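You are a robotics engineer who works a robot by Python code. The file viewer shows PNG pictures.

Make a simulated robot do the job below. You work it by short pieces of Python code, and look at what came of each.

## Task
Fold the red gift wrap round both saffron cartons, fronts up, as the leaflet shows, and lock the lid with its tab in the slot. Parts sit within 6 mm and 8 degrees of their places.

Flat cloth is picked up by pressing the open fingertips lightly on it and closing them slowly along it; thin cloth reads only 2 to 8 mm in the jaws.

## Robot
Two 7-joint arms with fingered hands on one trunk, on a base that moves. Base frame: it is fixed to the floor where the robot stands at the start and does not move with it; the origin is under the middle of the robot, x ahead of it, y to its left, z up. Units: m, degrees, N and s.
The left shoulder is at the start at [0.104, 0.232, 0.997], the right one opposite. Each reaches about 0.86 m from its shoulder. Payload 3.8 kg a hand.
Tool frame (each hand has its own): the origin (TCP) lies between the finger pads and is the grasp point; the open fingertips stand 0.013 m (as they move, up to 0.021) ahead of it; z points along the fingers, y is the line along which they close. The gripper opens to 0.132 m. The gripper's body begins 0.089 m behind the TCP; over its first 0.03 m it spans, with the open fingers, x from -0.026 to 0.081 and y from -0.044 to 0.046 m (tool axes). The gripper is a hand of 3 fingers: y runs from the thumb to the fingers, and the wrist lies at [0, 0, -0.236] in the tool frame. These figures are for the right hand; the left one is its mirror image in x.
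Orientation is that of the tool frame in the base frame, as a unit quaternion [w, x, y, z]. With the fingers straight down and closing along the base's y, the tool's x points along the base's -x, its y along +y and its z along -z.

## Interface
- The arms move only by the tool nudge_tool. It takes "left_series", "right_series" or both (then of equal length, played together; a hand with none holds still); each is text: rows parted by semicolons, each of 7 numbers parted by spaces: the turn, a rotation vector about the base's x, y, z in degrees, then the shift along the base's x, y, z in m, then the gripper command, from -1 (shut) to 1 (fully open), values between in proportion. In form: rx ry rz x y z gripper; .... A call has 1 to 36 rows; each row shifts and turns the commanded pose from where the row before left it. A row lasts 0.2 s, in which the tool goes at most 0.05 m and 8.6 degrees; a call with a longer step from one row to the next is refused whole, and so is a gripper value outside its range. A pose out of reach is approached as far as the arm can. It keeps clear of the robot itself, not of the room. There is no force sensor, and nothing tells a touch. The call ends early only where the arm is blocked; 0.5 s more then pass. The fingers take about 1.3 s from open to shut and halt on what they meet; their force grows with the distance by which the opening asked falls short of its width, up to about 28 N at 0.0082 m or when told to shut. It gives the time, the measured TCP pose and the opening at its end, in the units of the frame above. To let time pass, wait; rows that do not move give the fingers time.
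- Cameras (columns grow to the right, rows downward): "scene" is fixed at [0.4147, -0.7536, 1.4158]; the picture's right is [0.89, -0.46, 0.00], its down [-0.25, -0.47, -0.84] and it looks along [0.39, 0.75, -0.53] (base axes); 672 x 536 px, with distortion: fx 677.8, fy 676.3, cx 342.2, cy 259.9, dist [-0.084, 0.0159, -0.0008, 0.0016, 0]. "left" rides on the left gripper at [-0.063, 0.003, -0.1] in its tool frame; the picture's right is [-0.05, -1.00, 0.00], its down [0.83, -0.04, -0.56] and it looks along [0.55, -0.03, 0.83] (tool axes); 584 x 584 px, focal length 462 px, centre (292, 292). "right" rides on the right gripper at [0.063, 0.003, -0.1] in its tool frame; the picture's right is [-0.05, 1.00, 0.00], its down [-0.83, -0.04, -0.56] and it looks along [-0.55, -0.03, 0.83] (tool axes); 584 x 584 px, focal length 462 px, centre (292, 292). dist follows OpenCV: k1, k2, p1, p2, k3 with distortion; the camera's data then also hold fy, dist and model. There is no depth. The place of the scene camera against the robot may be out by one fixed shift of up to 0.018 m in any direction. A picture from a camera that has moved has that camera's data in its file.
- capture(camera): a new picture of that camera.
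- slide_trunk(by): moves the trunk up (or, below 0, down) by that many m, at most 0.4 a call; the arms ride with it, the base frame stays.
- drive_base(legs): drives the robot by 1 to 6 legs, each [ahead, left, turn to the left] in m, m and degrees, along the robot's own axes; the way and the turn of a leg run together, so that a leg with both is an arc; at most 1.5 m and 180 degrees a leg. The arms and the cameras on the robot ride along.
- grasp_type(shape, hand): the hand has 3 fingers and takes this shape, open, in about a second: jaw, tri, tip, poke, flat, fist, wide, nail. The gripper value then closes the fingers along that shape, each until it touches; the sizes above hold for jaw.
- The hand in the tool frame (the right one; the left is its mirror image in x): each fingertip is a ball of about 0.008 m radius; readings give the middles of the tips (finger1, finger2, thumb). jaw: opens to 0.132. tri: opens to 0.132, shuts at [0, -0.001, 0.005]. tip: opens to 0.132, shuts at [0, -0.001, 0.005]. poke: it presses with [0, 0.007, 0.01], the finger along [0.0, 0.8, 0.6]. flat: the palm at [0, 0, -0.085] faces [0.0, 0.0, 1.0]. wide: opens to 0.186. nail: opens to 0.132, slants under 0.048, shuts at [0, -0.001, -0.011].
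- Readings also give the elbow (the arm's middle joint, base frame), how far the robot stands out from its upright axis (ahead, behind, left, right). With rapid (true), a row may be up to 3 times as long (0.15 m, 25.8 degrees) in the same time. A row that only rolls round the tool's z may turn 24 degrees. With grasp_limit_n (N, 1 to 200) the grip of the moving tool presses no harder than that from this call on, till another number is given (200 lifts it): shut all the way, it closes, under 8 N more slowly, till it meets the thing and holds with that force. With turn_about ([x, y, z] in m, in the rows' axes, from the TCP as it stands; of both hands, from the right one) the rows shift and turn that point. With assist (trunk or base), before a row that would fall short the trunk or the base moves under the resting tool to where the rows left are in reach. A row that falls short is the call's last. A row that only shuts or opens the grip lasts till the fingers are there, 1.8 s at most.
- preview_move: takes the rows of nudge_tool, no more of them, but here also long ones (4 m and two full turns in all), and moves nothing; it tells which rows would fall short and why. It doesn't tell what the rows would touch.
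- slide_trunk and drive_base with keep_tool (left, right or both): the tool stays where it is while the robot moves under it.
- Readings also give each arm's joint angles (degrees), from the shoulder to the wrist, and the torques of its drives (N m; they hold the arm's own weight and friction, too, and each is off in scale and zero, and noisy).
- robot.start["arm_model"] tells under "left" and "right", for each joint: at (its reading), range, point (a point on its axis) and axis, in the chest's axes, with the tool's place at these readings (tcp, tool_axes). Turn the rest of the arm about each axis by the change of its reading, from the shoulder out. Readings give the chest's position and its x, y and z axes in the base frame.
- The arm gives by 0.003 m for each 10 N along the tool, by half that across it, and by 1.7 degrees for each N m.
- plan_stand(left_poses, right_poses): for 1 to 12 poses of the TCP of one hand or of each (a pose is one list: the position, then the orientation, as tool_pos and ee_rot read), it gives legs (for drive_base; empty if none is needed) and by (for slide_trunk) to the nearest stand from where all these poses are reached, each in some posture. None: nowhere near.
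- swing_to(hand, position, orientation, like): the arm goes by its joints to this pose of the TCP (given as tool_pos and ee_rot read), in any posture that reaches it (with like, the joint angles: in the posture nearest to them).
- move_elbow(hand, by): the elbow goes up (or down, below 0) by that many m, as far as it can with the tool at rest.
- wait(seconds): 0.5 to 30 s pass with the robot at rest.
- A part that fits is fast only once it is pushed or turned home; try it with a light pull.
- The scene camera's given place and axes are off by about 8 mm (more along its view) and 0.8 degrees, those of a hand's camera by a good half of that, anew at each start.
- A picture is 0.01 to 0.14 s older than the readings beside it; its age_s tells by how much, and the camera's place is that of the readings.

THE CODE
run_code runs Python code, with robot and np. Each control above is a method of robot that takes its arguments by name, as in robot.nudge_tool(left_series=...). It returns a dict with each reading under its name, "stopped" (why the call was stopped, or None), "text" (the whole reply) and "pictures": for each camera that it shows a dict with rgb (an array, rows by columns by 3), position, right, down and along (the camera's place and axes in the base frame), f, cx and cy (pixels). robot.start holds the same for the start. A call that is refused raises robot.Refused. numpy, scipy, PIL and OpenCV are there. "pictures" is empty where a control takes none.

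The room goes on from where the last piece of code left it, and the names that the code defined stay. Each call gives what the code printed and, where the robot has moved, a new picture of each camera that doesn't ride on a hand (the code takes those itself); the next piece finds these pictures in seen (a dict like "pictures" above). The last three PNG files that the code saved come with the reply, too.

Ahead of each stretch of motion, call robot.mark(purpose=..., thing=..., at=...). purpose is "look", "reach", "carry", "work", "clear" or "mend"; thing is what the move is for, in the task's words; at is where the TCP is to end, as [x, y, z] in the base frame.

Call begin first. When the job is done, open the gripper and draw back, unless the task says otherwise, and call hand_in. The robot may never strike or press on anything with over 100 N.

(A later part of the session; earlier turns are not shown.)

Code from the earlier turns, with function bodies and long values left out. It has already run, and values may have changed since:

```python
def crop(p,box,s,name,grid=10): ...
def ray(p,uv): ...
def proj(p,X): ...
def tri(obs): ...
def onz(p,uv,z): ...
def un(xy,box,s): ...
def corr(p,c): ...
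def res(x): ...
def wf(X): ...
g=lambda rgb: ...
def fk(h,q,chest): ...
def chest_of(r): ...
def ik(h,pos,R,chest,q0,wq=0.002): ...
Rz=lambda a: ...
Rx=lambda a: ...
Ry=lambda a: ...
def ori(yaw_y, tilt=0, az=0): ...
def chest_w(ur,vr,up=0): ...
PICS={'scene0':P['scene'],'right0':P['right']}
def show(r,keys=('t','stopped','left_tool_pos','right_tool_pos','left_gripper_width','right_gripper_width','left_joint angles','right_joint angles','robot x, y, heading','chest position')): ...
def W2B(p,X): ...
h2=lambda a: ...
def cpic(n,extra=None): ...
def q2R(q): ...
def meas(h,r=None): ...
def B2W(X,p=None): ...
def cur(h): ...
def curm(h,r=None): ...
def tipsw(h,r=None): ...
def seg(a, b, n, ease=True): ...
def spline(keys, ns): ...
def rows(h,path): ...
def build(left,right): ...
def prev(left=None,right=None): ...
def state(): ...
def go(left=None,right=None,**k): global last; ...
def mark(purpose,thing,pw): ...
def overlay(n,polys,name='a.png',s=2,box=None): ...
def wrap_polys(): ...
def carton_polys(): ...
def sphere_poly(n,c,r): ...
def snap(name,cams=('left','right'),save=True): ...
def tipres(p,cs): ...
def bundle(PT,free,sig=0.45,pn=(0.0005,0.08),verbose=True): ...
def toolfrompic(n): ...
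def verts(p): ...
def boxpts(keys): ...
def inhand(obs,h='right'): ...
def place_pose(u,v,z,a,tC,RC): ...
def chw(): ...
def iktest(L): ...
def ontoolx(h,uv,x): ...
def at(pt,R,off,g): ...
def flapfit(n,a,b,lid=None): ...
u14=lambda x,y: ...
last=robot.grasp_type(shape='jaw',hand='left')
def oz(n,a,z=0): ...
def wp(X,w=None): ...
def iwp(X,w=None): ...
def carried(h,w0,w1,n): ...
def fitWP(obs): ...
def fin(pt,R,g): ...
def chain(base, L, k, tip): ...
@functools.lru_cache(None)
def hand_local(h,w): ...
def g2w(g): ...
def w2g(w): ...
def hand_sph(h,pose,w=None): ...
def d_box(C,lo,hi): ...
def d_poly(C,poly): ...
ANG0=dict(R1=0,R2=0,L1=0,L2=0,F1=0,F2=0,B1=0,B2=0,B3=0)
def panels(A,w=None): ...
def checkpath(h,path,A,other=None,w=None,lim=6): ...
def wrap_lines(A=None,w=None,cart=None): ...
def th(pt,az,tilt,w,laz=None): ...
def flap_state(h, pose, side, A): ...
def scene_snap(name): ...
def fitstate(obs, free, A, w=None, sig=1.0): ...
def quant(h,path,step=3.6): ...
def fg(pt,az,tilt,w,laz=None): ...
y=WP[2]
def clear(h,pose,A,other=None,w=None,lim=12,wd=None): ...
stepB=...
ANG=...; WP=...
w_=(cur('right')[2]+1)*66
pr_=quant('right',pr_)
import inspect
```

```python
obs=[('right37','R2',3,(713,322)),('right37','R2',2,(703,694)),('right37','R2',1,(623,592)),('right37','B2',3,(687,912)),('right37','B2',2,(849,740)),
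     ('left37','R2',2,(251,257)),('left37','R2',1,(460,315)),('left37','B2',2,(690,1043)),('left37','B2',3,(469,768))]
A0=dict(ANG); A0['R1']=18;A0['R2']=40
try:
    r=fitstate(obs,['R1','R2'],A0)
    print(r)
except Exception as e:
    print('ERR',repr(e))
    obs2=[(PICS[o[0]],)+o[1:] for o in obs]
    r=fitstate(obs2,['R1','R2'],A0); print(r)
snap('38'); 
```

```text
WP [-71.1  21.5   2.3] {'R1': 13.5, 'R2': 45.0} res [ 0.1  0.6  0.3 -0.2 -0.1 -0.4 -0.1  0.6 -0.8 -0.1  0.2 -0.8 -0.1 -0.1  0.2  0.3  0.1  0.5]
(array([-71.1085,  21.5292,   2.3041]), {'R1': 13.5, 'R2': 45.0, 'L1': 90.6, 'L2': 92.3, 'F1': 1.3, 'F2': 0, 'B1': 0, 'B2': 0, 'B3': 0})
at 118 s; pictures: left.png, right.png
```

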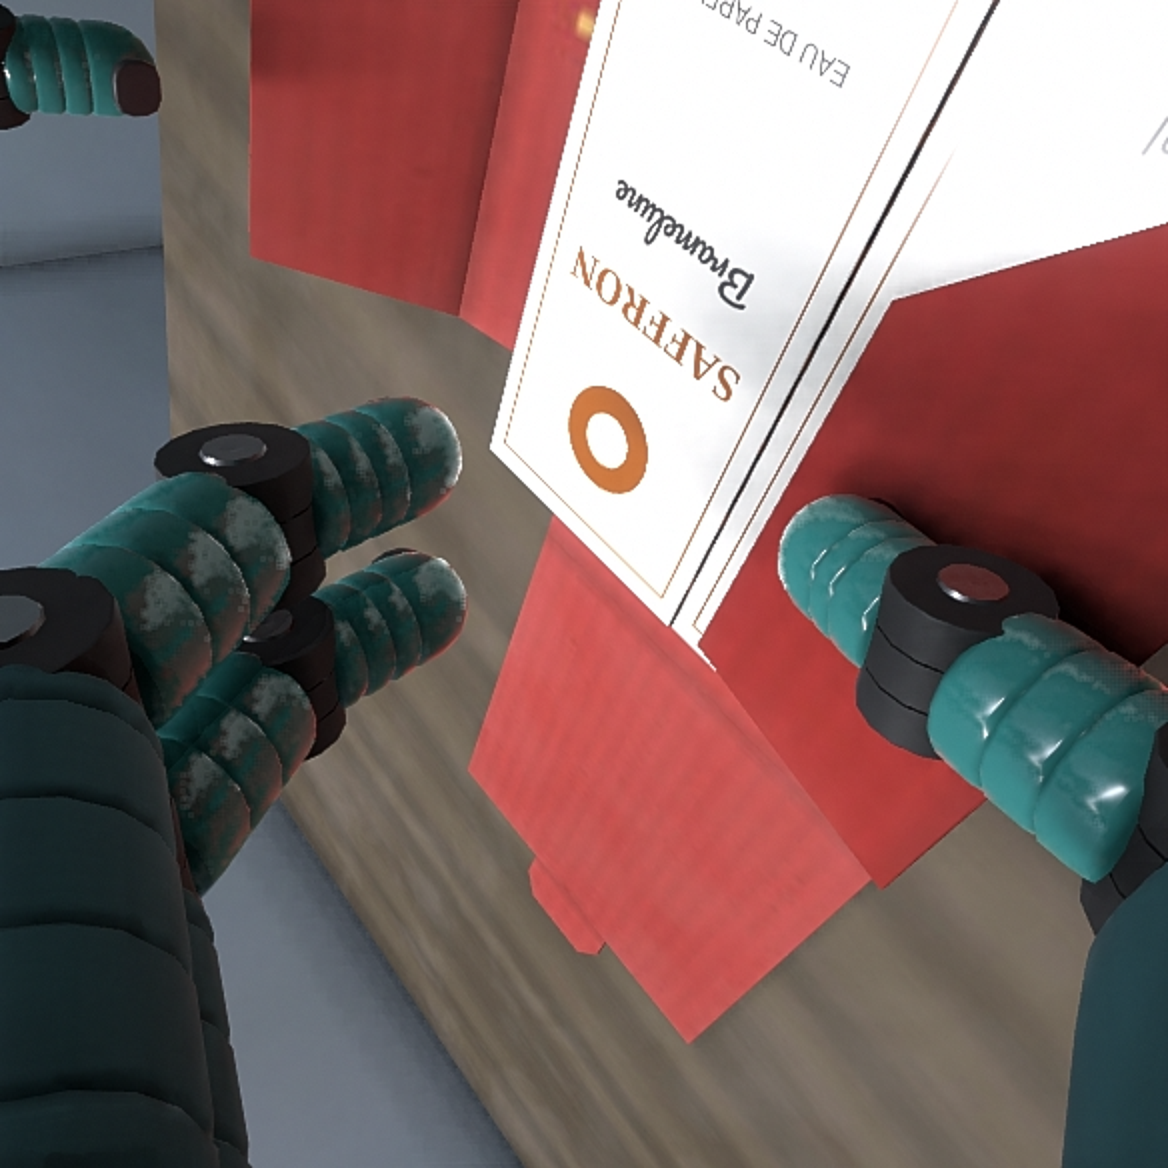

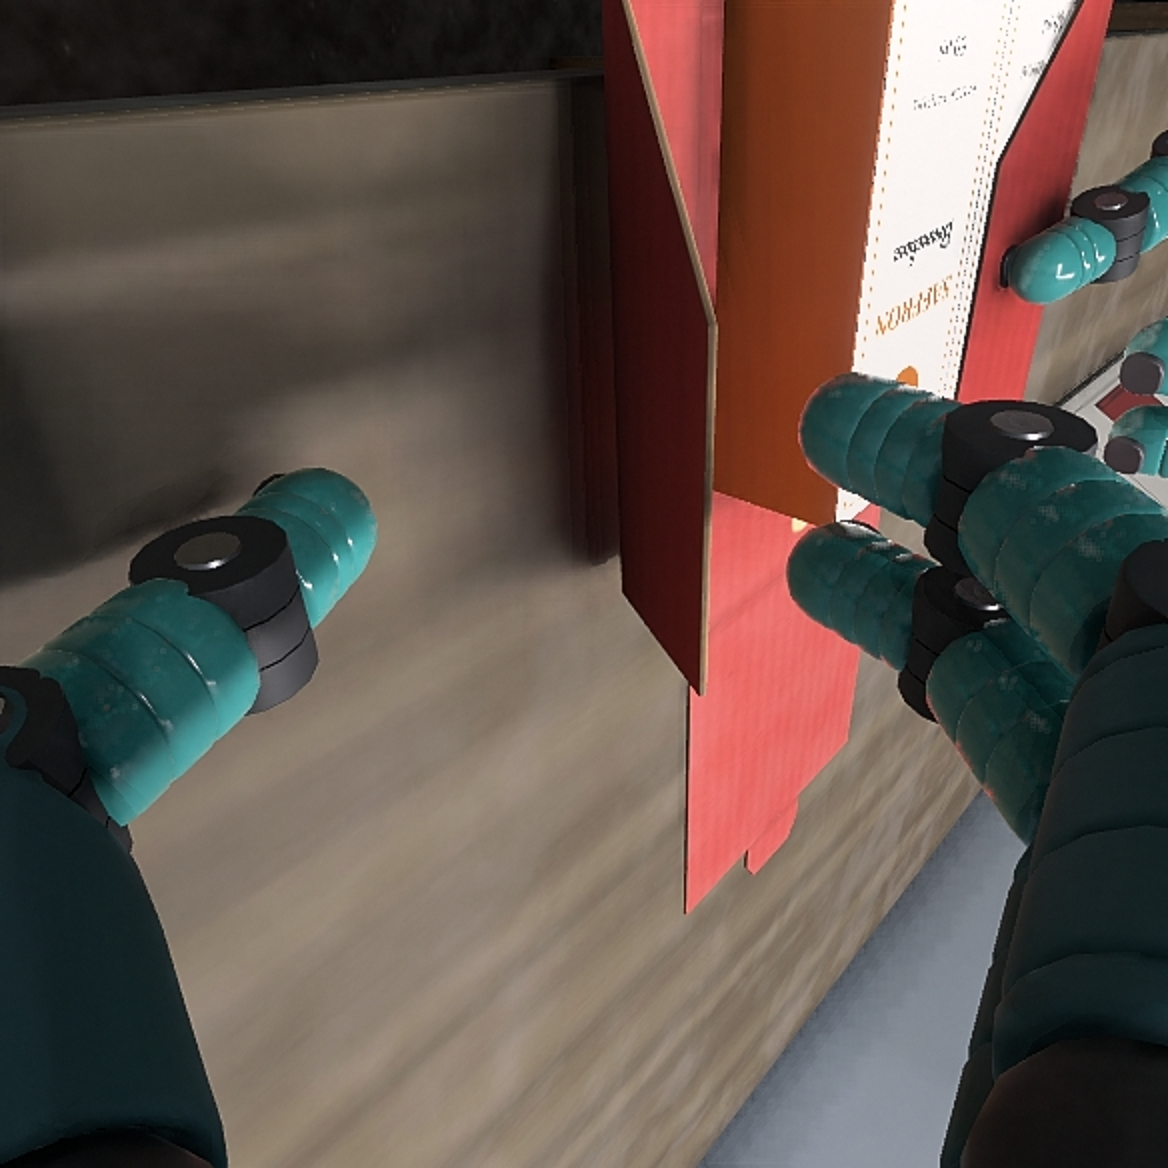

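```python
WP,ANG=r[0],dict(r[1]); y=WP[2]
am=robot.start['arm_model']
for h in ('left','right'):
    print(h,[ (np.round(j['range'],0).tolist()) for j in am[h]['joints']] if 'joints' in am[h] else am[h].keys())
P=panels(ANG0)
for k,v in P.items(): print(k,np.round([iwp(p) for p in v],1).tolist())
print(clear('right',cur('right'),ANG,other=cur('left')))
print(clear('left',cur('left'),ANG,other=cur('right')))
S=hand_sph('left',cur('left'))
print(type(S), len(S)); print(S if len(S)<4 else S[:3])
print(tipsw('left'),tipsw('right'))
import dis
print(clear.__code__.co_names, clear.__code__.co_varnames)
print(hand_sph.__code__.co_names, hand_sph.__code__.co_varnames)
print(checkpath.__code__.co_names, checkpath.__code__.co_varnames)
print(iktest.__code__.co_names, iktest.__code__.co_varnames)
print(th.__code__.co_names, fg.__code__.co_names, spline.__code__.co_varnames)
```

```text
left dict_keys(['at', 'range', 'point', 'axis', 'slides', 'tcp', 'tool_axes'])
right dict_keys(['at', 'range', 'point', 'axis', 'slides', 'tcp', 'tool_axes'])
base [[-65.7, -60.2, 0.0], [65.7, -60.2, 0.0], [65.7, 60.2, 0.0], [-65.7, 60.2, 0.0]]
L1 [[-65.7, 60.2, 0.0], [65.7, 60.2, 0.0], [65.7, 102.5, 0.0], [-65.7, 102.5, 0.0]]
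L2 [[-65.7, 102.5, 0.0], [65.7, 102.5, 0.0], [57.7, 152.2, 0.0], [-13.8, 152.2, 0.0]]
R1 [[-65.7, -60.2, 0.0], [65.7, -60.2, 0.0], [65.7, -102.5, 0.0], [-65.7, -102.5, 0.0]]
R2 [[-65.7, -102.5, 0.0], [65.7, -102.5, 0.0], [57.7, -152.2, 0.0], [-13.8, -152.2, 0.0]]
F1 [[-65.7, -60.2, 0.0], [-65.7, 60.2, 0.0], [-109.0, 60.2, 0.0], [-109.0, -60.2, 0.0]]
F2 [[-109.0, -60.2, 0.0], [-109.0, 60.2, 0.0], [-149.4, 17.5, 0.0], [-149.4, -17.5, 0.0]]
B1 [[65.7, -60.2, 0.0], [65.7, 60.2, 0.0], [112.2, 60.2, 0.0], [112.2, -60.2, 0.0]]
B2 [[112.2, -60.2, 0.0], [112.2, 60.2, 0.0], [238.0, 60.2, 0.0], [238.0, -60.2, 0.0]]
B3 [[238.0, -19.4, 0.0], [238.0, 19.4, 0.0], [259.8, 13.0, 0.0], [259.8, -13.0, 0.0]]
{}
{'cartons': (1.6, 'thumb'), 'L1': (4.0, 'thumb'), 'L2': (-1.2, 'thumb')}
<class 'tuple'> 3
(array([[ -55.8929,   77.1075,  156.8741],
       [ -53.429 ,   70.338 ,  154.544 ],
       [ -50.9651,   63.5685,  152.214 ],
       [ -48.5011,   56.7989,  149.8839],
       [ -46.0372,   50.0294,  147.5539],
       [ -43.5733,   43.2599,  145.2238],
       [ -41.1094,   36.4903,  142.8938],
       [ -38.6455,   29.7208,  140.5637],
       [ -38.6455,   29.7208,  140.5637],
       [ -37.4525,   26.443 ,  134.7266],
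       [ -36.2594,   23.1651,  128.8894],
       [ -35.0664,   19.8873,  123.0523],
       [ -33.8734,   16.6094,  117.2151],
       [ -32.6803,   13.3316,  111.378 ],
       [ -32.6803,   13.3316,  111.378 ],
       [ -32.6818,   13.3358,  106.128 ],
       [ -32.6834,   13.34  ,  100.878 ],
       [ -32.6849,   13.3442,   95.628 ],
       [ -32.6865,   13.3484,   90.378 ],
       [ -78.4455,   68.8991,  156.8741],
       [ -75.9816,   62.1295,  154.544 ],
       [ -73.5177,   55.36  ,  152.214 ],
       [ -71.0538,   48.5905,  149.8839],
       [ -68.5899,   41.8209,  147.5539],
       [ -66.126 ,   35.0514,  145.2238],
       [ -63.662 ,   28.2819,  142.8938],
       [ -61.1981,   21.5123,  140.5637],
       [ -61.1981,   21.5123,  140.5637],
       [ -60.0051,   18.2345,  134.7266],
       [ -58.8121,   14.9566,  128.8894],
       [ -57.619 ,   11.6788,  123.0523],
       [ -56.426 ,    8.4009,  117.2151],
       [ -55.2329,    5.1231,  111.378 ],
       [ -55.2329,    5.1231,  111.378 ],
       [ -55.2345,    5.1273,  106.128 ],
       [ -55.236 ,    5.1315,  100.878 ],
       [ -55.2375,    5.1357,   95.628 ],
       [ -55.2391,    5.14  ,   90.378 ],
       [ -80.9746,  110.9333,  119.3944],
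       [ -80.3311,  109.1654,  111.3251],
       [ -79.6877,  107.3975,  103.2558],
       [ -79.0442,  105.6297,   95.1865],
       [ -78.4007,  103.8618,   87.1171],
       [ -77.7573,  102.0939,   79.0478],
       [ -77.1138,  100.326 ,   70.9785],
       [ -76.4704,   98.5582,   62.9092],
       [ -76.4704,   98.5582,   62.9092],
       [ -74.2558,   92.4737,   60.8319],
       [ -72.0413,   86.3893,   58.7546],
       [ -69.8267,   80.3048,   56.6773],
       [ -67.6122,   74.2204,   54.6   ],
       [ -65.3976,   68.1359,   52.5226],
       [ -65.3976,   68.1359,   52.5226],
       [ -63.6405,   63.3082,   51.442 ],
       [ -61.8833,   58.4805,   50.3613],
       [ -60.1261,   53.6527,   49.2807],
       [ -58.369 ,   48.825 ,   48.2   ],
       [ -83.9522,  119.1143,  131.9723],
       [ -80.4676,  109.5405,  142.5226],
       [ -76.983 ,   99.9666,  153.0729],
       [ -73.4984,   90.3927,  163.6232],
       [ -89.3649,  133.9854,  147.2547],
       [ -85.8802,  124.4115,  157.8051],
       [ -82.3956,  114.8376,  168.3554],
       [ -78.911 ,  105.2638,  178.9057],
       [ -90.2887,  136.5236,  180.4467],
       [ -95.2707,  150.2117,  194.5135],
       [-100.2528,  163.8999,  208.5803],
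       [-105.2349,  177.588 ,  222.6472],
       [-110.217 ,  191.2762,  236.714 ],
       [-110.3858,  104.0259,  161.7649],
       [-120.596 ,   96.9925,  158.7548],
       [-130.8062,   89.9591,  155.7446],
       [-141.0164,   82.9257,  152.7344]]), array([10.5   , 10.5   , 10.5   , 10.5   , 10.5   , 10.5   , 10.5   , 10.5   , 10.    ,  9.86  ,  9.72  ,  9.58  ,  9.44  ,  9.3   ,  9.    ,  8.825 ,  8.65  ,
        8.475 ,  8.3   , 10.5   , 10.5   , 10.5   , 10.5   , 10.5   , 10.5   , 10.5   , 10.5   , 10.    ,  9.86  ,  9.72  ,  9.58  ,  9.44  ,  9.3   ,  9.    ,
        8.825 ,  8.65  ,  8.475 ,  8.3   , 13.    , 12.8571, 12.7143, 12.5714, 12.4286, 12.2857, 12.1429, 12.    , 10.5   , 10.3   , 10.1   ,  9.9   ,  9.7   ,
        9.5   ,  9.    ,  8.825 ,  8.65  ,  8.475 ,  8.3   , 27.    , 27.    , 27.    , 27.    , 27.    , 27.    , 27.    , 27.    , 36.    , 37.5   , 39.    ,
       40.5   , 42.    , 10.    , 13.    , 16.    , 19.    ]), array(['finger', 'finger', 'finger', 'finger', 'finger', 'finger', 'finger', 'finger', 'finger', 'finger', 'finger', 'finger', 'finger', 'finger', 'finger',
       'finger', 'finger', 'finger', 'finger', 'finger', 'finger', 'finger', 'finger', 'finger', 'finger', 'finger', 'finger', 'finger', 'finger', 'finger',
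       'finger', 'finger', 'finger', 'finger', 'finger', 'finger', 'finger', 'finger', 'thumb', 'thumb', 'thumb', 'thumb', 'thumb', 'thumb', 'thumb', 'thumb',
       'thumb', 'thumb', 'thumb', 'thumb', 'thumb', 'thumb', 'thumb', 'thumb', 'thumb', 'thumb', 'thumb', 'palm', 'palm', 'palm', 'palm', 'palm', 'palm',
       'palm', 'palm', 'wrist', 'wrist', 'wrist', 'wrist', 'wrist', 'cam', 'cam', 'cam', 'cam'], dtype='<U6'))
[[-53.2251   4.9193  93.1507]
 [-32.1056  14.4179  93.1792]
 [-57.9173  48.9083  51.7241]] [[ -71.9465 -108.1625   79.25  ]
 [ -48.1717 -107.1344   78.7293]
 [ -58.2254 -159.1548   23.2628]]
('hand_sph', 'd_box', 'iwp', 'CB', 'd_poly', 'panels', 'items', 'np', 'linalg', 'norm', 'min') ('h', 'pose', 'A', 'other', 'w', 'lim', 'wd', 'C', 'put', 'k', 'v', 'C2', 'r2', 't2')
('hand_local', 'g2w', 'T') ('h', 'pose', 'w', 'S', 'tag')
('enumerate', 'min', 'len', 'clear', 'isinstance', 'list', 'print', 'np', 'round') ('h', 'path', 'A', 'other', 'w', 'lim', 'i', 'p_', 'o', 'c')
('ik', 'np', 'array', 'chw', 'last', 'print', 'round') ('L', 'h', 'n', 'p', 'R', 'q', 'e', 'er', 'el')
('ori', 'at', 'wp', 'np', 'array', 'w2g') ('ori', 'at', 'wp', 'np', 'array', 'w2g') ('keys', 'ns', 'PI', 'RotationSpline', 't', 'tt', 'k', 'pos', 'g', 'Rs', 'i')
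at 118 s; pictures: none, as the robot has not moved
```

```python
for h in ('left','right'): print(h,np.round(am[h]['range'],0).tolist())
print({k:last[k] for k in last if k not in('pictures','text')}.keys())
print(last['text'][:1500])
S,rad,tag=hand_sph('right',(np.zeros(3),np.eye(3),w2g(118)))
for s_,r_,t_ in zip(S,rad,tag):
    if t_ in('thumb',) or (t_=='finger' and s_[0]>0): print(t_,np.round(s_,1),round(r_,1))
L=[]
for T in (60,70,80):
    for u0 in (-8,):
        R=ori(-90+y,T,y)
        print(T,np.round(R,2).tolist())
        L.append(('right','T%d here'%T,wp([u0,0,24]),R))
        for b in (70,150,220): L.append(('right','T%d +%d'%(T,b),wp([u0+b,0,24]),R))
iktest(L)
```

```text
left [[-66.0, 170.0], [-23.0, 147.0], [-147.0, 147.0], [2.0, 144.0], [-164.0, 164.0], [-115.0, 115.0], [-172.0, 172.0]]
right [[-66.0, 170.0], [-23.0, 147.0], [-147.0, 147.0], [2.0, 144.0], [-164.0, 164.0], [-115.0, 115.0], [-172.0, 172.0]]
dict_keys(['stopped', 't', 'left_tool_pos', 'left_ee_rot', 'left_gripper_width', 'left_shape', 'left_fingertips', 'left_joint angles', 'left_joint torques', 'left_elbow', 'right_tool_pos', 'right_ee_rot', 'right_gripper_width', 'right_shape', 'right_fingertips', 'right_joint angles', 'right_joint torques', 'right_elbow', "right joints allow a turn about the tool's z of", 'trunk travel left (down, up)', 'robot x, y, heading', 'stands out', 'chest position', 'chest axes'])
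t: 118.5
left_tool_pos: [0.7219, -0.0886, 0.8561]
left_ee_rot: [0.361, 0.85, 0.354, 0.15]
left_gripper_width: 0.0422
left_shape: jaw
left_fingertips: [[-0.0111, 0.0294, 0.0059], [0.012, 0.0283, 0.0047], [-0.0003, -0.0302, 0.0038]]
left_joint angles: [95.7, 60.2, -76.9, 133.8, -128.7, 44.3, -141.0]
left_joint torques: [16.97, 4.01, 4.22, 0.62, -0.05, -0.31, 0.03]
left_elbow: [0.48, 0.3004, 1.0586]
right_tool_pos: [0.7861, -0.2443, 0.8344]
right_ee_rot: [-0.099, -0.214, 0.888, 0.394]
right_gripper_width: 0.0589
right_shape: jaw
right_fingertips: [[0.012, 0.0376, 0.0047], [-0.0118, 0.0374, 0.005], [-0.0001, -0.0384, 0.0039]]
right_joint angles: [65.8, 95.8, -58.8, 117.0, 138.6, -47.5, -80.9]
right_joint torques: [6.12, 14.57, 4.7, -0.12, 0.55, -0.04, 0.01]
right_elbow: [0.7299, -0.6412, 1.1072]
right joints allow a turn about the tool's z of: [260.0, -110.0]
trunk travel left (down, up): [-0.382, 0.1]
robot x, y, heading: [0.3319, -0.2236, 24.7]
stands out: [0.463, 0.28, 0.483, 0.617]
chest position: [0.3675, -0.2098, 1.0846]
chest axes: [[0.819, 0.3764, -0.433], [-0.4176, 0.9086, -0.0001], [0.3934, 0.1809, 0.9014]]
finger [ 12.  30. -90.] 10.5
finger [ 12.   34.8 -84.1] 10.5
finger [ 12.   39.6 -78.3] 10.5
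finger [ 12.   44.4 -72.4] 10.5
finger [ 12.   49.2 -66.6] 10.5
finger [ 12.   54.  -60.7] 10.5
finger [ 12.   58.8 -54.9] 10.5
finger [ 12.   63.6 -49. ] 10.5
finger [ 12.   63.6 -49. ] 10.0
finger [ 12.   65.  -42.4] 9.9
finger [ 12.   66.4 -35.7] 9.7
finger [ 12.   67.8 -29.1] 9.6
finger [ 12.   69.2 -22.4] 9.4
finger [ 12.   70.6 -15.7] 9.3
finger [ 12.   70.6 -15.7] 9.0
finger [ 12.   69.7 -10.6] 8.8
finger [12.  68.9 -5.4] 8.6
finger [12.  68.1 -0.2] 8.5
finger [12.  67.3  5. ] 8.3
thumb [  0. -25. -93.] 13.0
thumb [  0.  -30.7 -87. ] 12.9
thumb [  0.  -36.4 -81. ] 12.7
thumb [  0.  -42.1 -74.9] 12.6
thumb [  0.  -47.8 -68.9] 12.4
thumb [  0.  -53.5 -62.9] 12.3
thumb [  0.  -59.2 -56.9] 12.1
thumb [  0.  -64.9 -50.9] 12.0
thumb [  0.  -64.9 -50.9] 10.5
thumb [  0.  -65.5 -44.1] 10.3
thumb [  0.  -66.1 -37.3] 10.1
thumb [  0.  -66.7 -30.5] 9.9
thumb [  0.  -67.3 -23.8] 9.7
thumb [  0.  -67.9 -17. ] 9.5
thumb [  0.  -67.9 -17. ] 9.0
thumb [  0.  -68.  -11.7] 8.8
thumb [  0.  -68.1  -6.5] 8.6
thumb [  0.  -68.2  -1.2] 8.5
thumb [  0.  -68.3   4. ] 8.3
60 [[0.5, 0.04, 0.87], [0.02, -1.0, 0.03], [0.87, -0.0, -0.5]]
70 [[0.34, 0.04, 0.94], [0.01, -1.0, 0.04], [0.94, -0.0, -0.34]]
80 [[0.17, 0.04, 0.98], [0.01, -1.0, 0.04], [0.98, -0.0, -0.17]]
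right T60 here [  9.  -0. -46. 140. 133.  75. -62.] 0.0 0.0 [-480. -145.  -19.]
right T60 +70 [ 25.   3. -39. 133. 143.  81. -58.] 0.0 0.0 [-385. -159.  -29.]
right T60 +150 [ 40.   9. -33. 121. 154.  82. -51.] 0.0 0.0 [-295. -179.  -14.]
right T60 +220 [ 51.  13. -31. 109. 162.  78. -47.] 0.0 0.0 [-233. -188.   13.]
right T70 here [  2.   2. -47. 137. 123.  58. -54.] 0.0 0.0 [-518. -160.   -8.]
right T70 +70 [ 18.   4. -40. 130. 134.  65. -53.] 0.0 0.0 [-428. -166.  -28.]
right T70 +150 [ 33.   7. -34. 120. 143.  67. -49.] 0.0 0.0 [-337. -177.  -24.]
right T70 +220 [ 44.  11. -31. 108. 150.  65. -44.] 0.0 0.0 [-270. -183.   -5.]
right T80 here [ -1.   5. -47. 131. 109.  46. -38.] 0.0 0.0 [-532. -178.   -2.]
right T80 +70 [ 11.   3. -39. 126. 121.  48. -44.] 0.0 0.0 [-464. -165.  -23.]
right T80 +150 [ 26.   4. -33. 116. 130.  51. -43.] 0.0 0.0 [-378. -167.  -29.]
right T80 +220 [ 38.   6. -29. 105. 135.  50. -39.] 0.0 0.0 [-309. -168.  -18.]
at 118 s; pictures: none, as the robot has not moved
```

```python
def thumb_on(t1,t2,d,off=9.5):
    ph=np.radians(t1+t2); C=np.array([-60.2-42.3*np.cos(np.radians(t1)),42.3*np.sin(np.radians(t1))])
    return C+d*np.array([-np.cos(ph),np.sin(ph)])+off*np.array([-np.sin(ph),-np.cos(ph)])
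st=[(14,46,22,60),(35,50,19,60),(55,53,19,60),(74,55,21,60),(90,58,27,54),(94,72,31,46),(95,86,32,38)]
keys=[cur('right')]
for t1,t2,d,w_ in st:
    p=thumb_on(t1,t2,d); A=dict(ANG,R1=t1,R2=t2)
    k=th([-8,p[0],p[1]],90+y,47,w_); keys.append(k)
    print(t1,t2,np.round(p,1),clear('right',k,A,other=cur('left'),lim=15))
keys[-1]=th([-8,-25,50.5],90+y,47,38)
print(clear('right',keys[-1],dict(ANG,R1=95,R2=87),other=cur('left'),lim=20))
pathR=quant('right',spline(keys,[3,2,2,2,2,2,2]))
print(prev(right=pathR))
```

```text
14 46 [-120.5   24.5] {'R2': (0.7, 'thumb')}
35 50 [-106.    42.4] {'R1': (12.5, 'thumb'), 'R2': (0.7, 'thumb')}
55 53 [-87.6  55.7] {'R1': (12.5, 'thumb'), 'R2': (0.7, 'thumb'), 'other': (2.7, 'finger')}
74 55 [-66.  63.] {'R1': (14.3, 'thumb'), 'R2': (0.7, 'thumb'), 'other': (-8.5, 'finger')}
90 58 [-42.3  64.7] {'R2': (0.7, 'thumb'), 'other': (-13.8, 'finger')}
94 72 [-29.5  58.9] {'cartons': (12.3, 'thumb'), 'R1': (12.4, 'thumb'), 'R2': (0.7, 'thumb'), 'other': (-15.0, 'finger')}
95 86 [-24.4  51.1] {'cartons': (4.5, 'thumb'), 'R1': (4.9, 'thumb'), 'R2': (0.7, 'thumb'), 'other': (-14.5, 'finger')}
{'cartons': (3.9, 'thumb'), 'R1': (4.1, 'thumb'), 'R2': (0.7, 'thumb'), 'other': (-14.3, 'finger')}
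right 15 rows, max step [0.028 0.334]
every row is in reach
right fingertips at the last pose, as now bent (base frame): [[0.681, -0.097, 0.878], [0.703, -0.086, 0.878], [0.717, -0.138, 0.822]]
{'stopped': None, 'text': 'every row is in reach\nright fingertips at the last pose, as now bent (base frame): [[0.681, -0.097, 0.878], [0.703, -0.086, 0.878], [0.717, -0.138, 0.822]]', 'every row is in reach': '', 'right fingertips at the last pose, as now bent (base frame)': [[0.681, -0.097, 0.878], [0.703, -0.086, 0.878], [0.717, -0.138, 0.822]], 'pictures': {}}
at 118 s; pictures: scene
```

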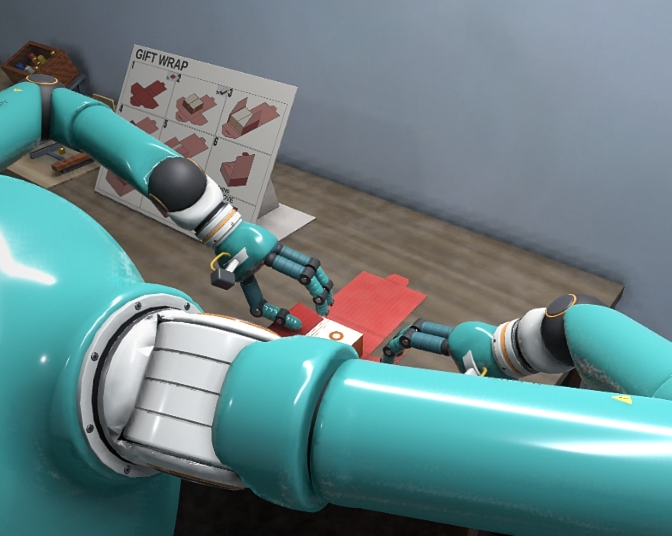

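```python
def mk(az,u0,T,ws,verbose=True):
    keys=[cur('right')]
    for (t1,t2,d,_),w_ in zip(st,ws):
        p=thumb_on(t1,t2,d); A=dict(ANG,R1=t1,R2=t2)
        k=th([u0,p[0],p[1]],az+y,T,w_); keys.append(k)
        if verbose: print(t1,t2,np.round(p,1),clear('right',k,A,other=cur('left'),lim=15))
    return keys
for az,u0,T,ws in [(112,-16,47,[60,60,56,48,40,32,28]),(120,-14,47,[60,60,56,48,40,32,28])]:
    print(az,u0); keys=mk(az,u0,T,ws)
    pathR=quant('right',spline(keys,[4,2,2,2,2,2,2]))
    _=prev(right=pathR)
    iktest([('right','end',keys[-1][0],keys[-1][1])])
```

```text
112 -16
14 46 [-120.5   24.5] {'R2': (0.7, 'thumb')}
35 50 [-106.    42.4] {'R1': (12.5, 'thumb'), 'R2': (0.7, 'thumb')}
55 53 [-87.6  55.7] {'R1': (12.5, 'thumb'), 'R2': (0.7, 'thumb')}
74 55 [-66.  63.] {'R1': (14.3, 'thumb'), 'R2': (0.7, 'thumb')}
90 58 [-42.3  64.7] {'R2': (0.7, 'thumb'), 'other': (7.8, 'finger')}
94 72 [-29.5  58.9] {'cartons': (12.3, 'thumb'), 'R1': (11.1, 'thumb'), 'R2': (0.7, 'thumb'), 'other': (2.4, 'finger')}
95 86 [-24.4  51.1] {'cartons': (4.5, 'thumb'), 'R1': (3.9, 'thumb'), 'R2': (0.7, 'thumb'), 'other': (0.4, 'finger')}
right 16 rows, max step [0.023 5.496]
every row is in reach
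right fingertips at the last pose, as now bent (base frame): [[0.666, -0.116, 0.875], [0.681, -0.098, 0.875], [0.714, -0.142, 0.819]]
right end [ 85.  72. -66. 119. 123. -55. -64.] 0.0 0.0 [-167. -407.  274.]
120 -14
14 46 [-120.5   24.5] {'R2': (0.7, 'thumb')}
35 50 [-106.    42.4] {'R1': (12.5, 'thumb'), 'R2': (0.7, 'thumb')}
55 53 [-87.6  55.7] {'R1': (12.5, 'thumb'), 'R2': (0.7, 'thumb')}
74 55 [-66.  63.] {'R1': (14.3, 'thumb'), 'R2': (0.7, 'thumb')}
90 58 [-42.3  64.7] {'R2': (0.7, 'thumb'), 'other': (10.1, 'finger')}
94 72 [-29.5  58.9] {'cartons': (12.3, 'thumb'), 'R1': (11.4, 'thumb'), 'R2': (0.7, 'thumb'), 'other': (3.3, 'finger')}
95 86 [-24.4  51.1] {'cartons': (4.5, 'thumb'), 'R1': (4.2, 'thumb'), 'R2': (0.7, 'thumb'), 'other': (-0.1, 'finger')}
right 16 rows, max step [0.023 7.494]
every row is in reach
right fingertips at the last pose, as now bent (base frame): [[0.665, -0.121, 0.875], [0.678, -0.101, 0.875], [0.716, -0.14, 0.819]]
right end [ 86.  69. -66. 114. 126. -63. -71.] 0.0 0.0 [-152. -392.  268.]
at 118 s; pictures: scene
```

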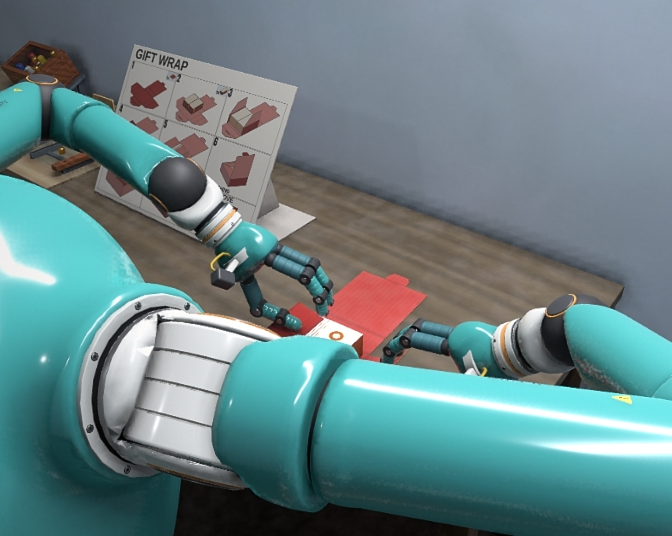

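```python
st=[(14,46,22,60),(35,50,19,60),(55,53,19,60),(74,55,20,60),(90,58,23,54),(94,72,26,46),(95,86,26.5,38)]
for az,u0,T,ws in [(100,-24,48,[60,60,56,48,40,32,28]),(108,-23,48,[60,60,56,48,40,32,28])]:
    print(az,u0); keys=mk(az,u0,T,ws)
print(np.round(thumb_on(95,86,26.5),1))
```

```text
100 -24
14 46 [-120.5   24.5] {'R2': (0.7, 'thumb')}
35 50 [-106.    42.4] {'R1': (12.5, 'thumb'), 'R2': (0.7, 'thumb')}
55 53 [-87.6  55.7] {'R1': (12.5, 'thumb'), 'R2': (0.7, 'thumb')}
74 55 [-66.7  62.2] {'R1': (13.4, 'thumb'), 'R2': (0.7, 'thumb')}
90 58 [-45.7  62.5] {'R1': (13.2, 'thumb'), 'R2': (0.7, 'thumb'), 'other': (10.2, 'finger')}
94 72 [-34.3  57.7] {'cartons': (11.1, 'thumb'), 'R1': (8.2, 'thumb'), 'R2': (0.7, 'thumb'), 'other': (7.8, 'finger')}
95 86 [-29.9  51.2] {'cartons': (4.6, 'thumb'), 'R1': (2.3, 'thumb'), 'R2': (0.7, 'thumb'), 'other': (6.9, 'finger')}
108 -23
14 46 [-120.5   24.5] {'R2': (0.7, 'thumb')}
35 50 [-106.    42.4] {'R1': (12.5, 'thumb'), 'R2': (0.7, 'thumb')}
55 53 [-87.6  55.7] {'R1': (12.5, 'thumb'), 'R2': (0.7, 'thumb')}
74 55 [-66.7  62.2] {'R1': (13.4, 'thumb'), 'R2': (0.7, 'thumb')}
90 58 [-45.7  62.5] {'R1': (13.3, 'thumb'), 'R2': (0.7, 'thumb'), 'other': (13.4, 'finger')}
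94 72 [-34.3  57.7] {'cartons': (11.1, 'thumb'), 'R1': (8.3, 'thumb'), 'R2': (0.7, 'thumb'), 'other': (9.4, 'finger')}
95 86 [-29.9  51.2] {'cartons': (4.6, 'thumb'), 'R1': (2.3, 'thumb'), 'R2': (0.7, 'thumb'), 'other': (8.0, 'finger')}
[-29.9  51.2]
at 118 s; pictures: none, as the robot has not moved
```

```python
keys=mk(101,-23,48,[60,60,56,48,40,32,32],False)
keys[-1]=th([-23,-31,51.2],101+y,48,32)
pathR=quant('right',spline(keys,[4,2,2,2,2,2,2]))
mark('work','right side flap 1 of the gift wrap',keys[-1][0])
go(right=pathR[:12])
snap('39')
```

```text
right 12 rows, max step [0.024 2.74 ]
t 121.3
left meas [-51.8  31.7  76.2] err [ 0.4 -0.1  3.4] rot err [-0.   0.   0.2] w 0.0405 q [96.6, 60.6, -76.4, 134.4, -127.9, 44.8, -140.8] elbow [-106.  490.  276.]
right meas [-96.5  -8.5  86.4] err [-0.5  0.4 -0.6] rot err [-0.1  0.3  0.1] w 0.0407 q [82.0, 81.5, -62.4, 127.2, 121.7, -47.4, -55.0] elbow [-203. -436.  292.]
at 121 s; pictures: scene, left.png, right.png
```

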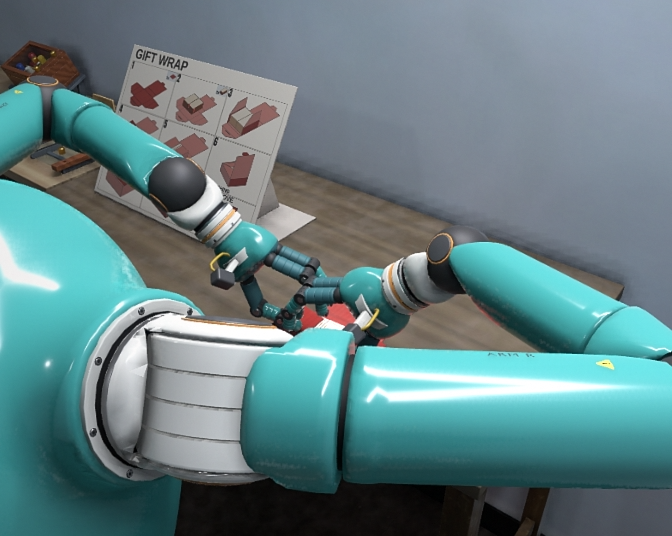

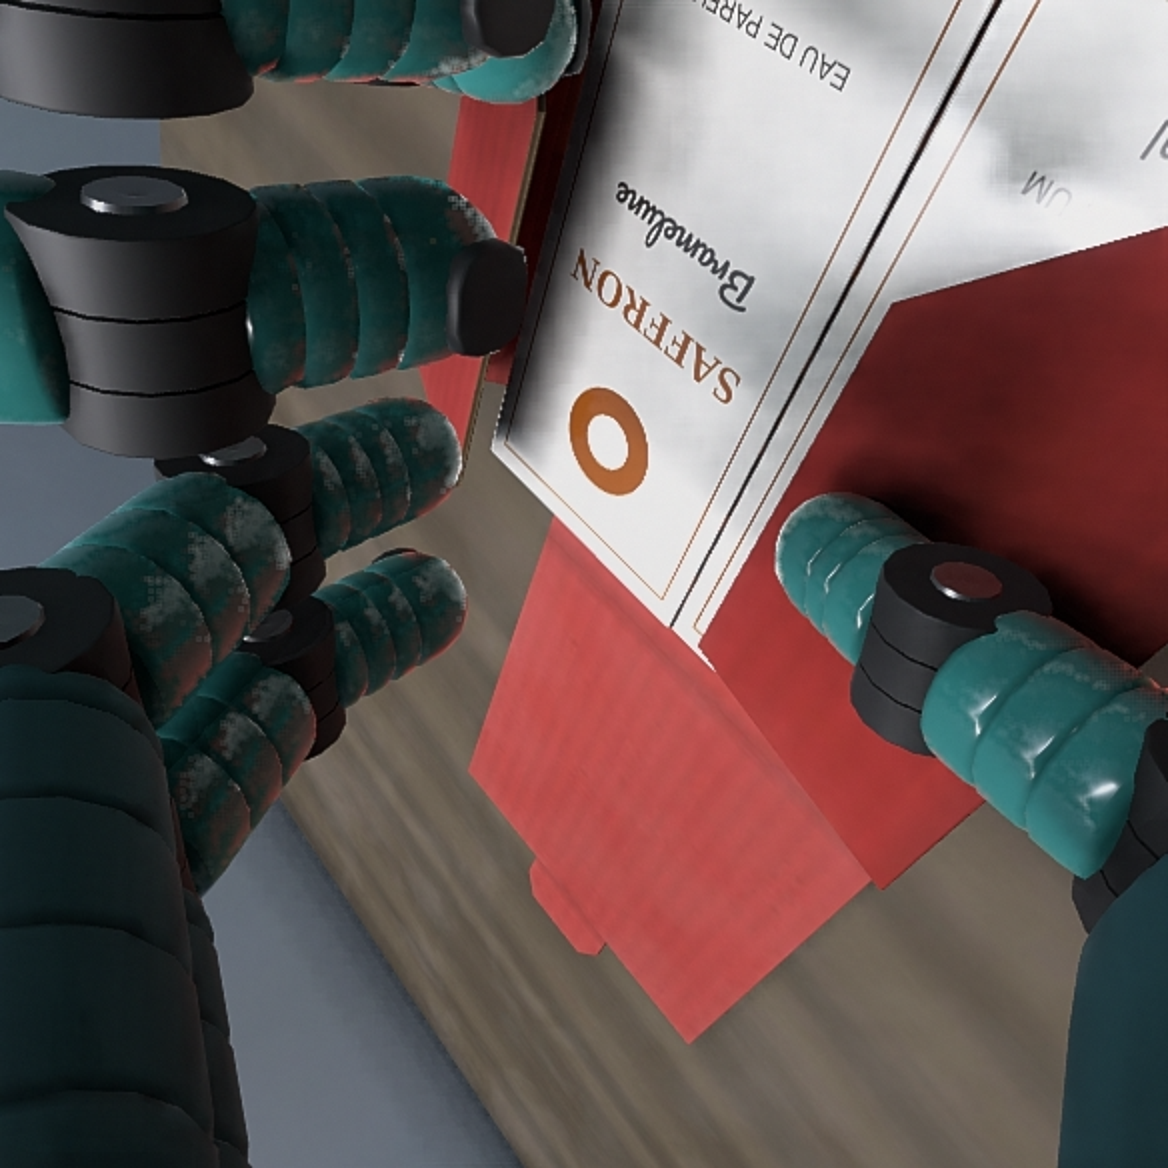

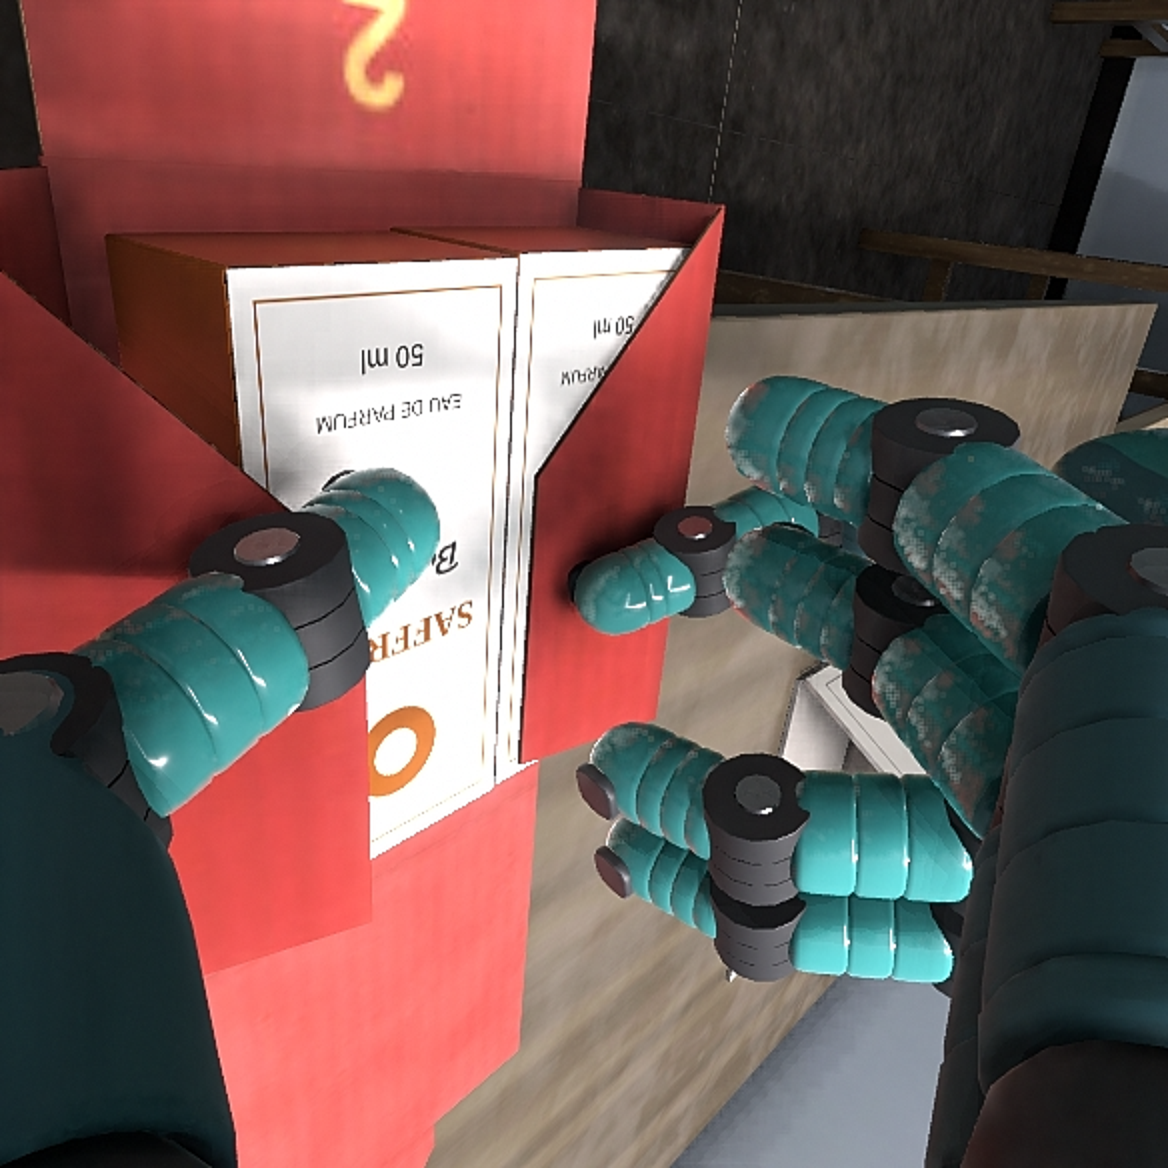

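```python
obs=[('right39','R2',2,(372,918)),('right39','R1',0,(47,168)),('right39','F1',1,(582,188)),('right39','L1',3,(724,206)),('right39','L2',3,(540,472)),('right39','L2',2,(520,762)),
     ('left39','R2',3,(543,108)),('left39','R2',2,(467,478)),('left39','B2',2,(690,1043)),('left39','B2',3,(469,768))]
r=fitstate(obs,['R1','R2','L1','L2'],dict(ANG,R1=75,R2=80))
WP,ANG=r[0],dict(r[1]); y=WP[2]
overlay('right39',wrap_lines(ANG),'a.png',s=2)
print(clear('right',curm('right'),ANG,other=cur('left'),lim=15)); print([np.round(iwp(t),1) for t in tipsw('right')])
```

```text
WP [-71.   21.6   2.4] {'R1': 48.4, 'R2': 104.8, 'L1': 90.4, 'L2': 93.8} res [-0.8 -0.6 -0.1  0.1 -0.  -0.5  1.2 -0.2 -1.   1.8  0.5 -0.3  1.8 -0.8 -2.8  1.7  0.5 -0.5  0.7  0. ]
Traceback (most recent call last):
  File "code80", line 6, in <module>
    print(clear('right',curm('right'),ANG,other=cur('left'),lim=15)); print([np.round(iwp(t),1) for t in tipsw('right')])
          ~~~~~^^^^^^^^^^^^^^^^^^^^^^^^^^^^^^^^^^^^^^^^^^^^^^^^^^^^
  File "code68", line 4, in clear
    C,r,tag=hand_sph(h,pose,wd);o={}
            ~~~~~~~~^^^^^^^^^^^
  File "code45", line 35, in hand_sph
    S,tag=hand_local(h,g2w(pose[2]) if w is None else w);return S[:,:3]@pose[1].T+pose[0],S[:,3],tag
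                           ~~~~^^^
IndexError: tuple index out of range
at 121 s; pictures: a.png
```

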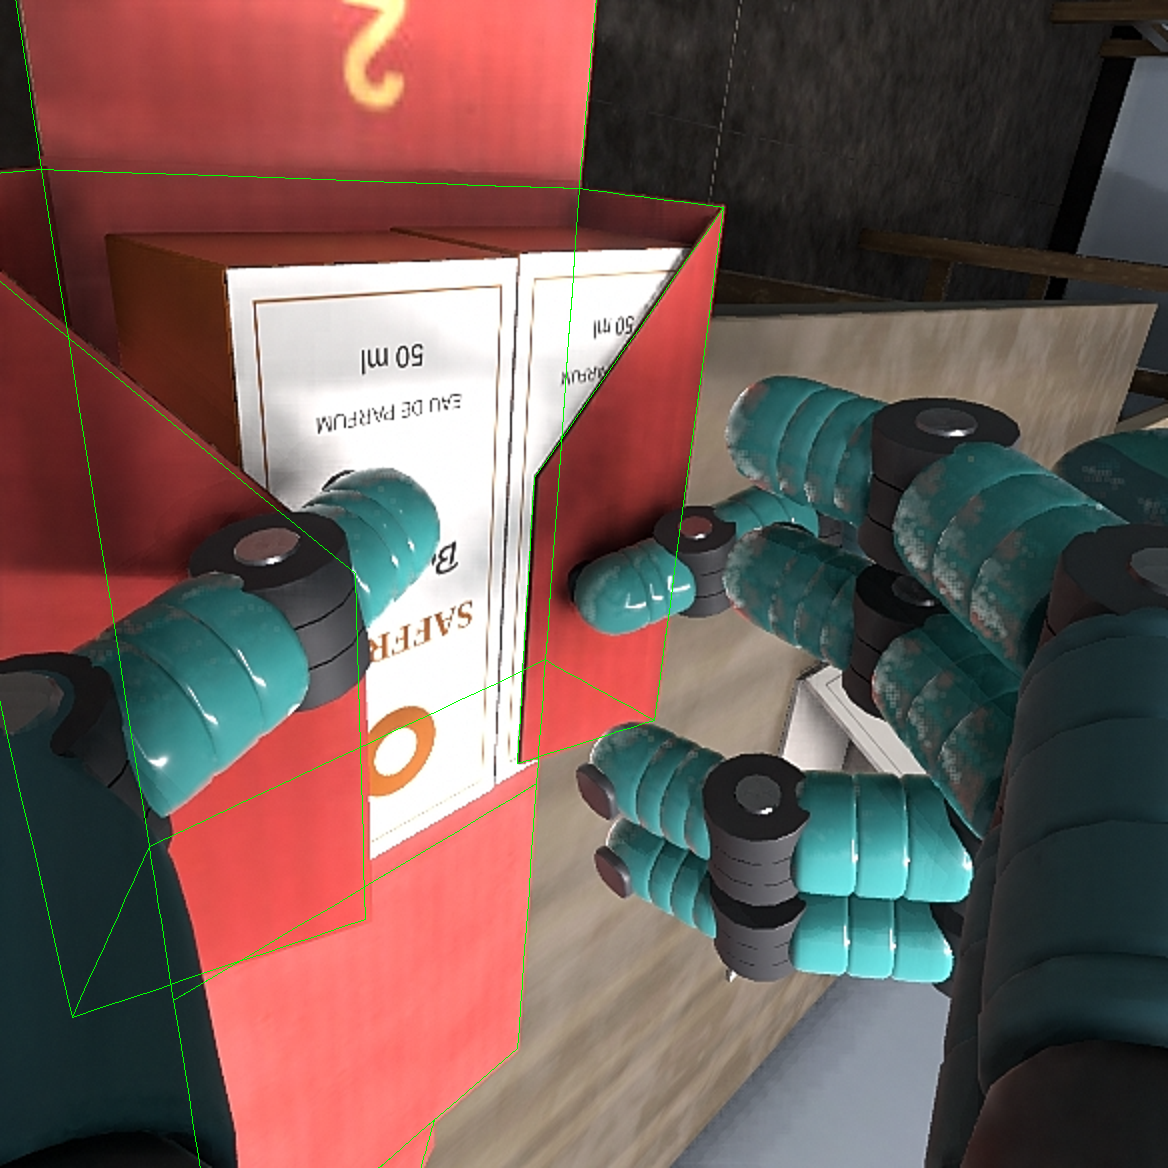

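```python
keys=[cur('right'),th([-20,-58,82],100+y,48,44),th([-12,-100,104],96+y,48,48),th([-5,-140,92],92+y,48,52)]
for k in keys[1:]: print(clear('right',k,dict(ANG,R1=30,R2=65),other=cur('left'),lim=15))
pathR=quant('right',spline(keys,[2,2,2]))
mark('mend','right side flap 1 of the gift wrap',keys[-1][0])
go(right=pathR)
snap('40')
```

```text
{'R2': (8.6, 'thumb'), 'other': (10.0, 'finger')}
{}
{}
right 6 rows, max step [0.025 2.   ]
t 123.0
left meas [-51.5  31.8  76. ] err [0.7 0.  3.2] rot err [0.1 0.1 0.2] w 0.0427 q [96.6, 60.6, -76.4, 134.4, -127.9, 44.7, -140.9] elbow [-106.  490.  276.]
right meas [-70.1 -97.9 120.6] err [ 1.8  0.1 -0.3] rot err [-0.  -0.   0.3] w 0.0519 q [74.3, 98.0, -54.4, 124.4, 137.4, -50.4, -67.9] elbow [-274. -470.  341.]
at 123 s; pictures: scene, left.png, right.png
```

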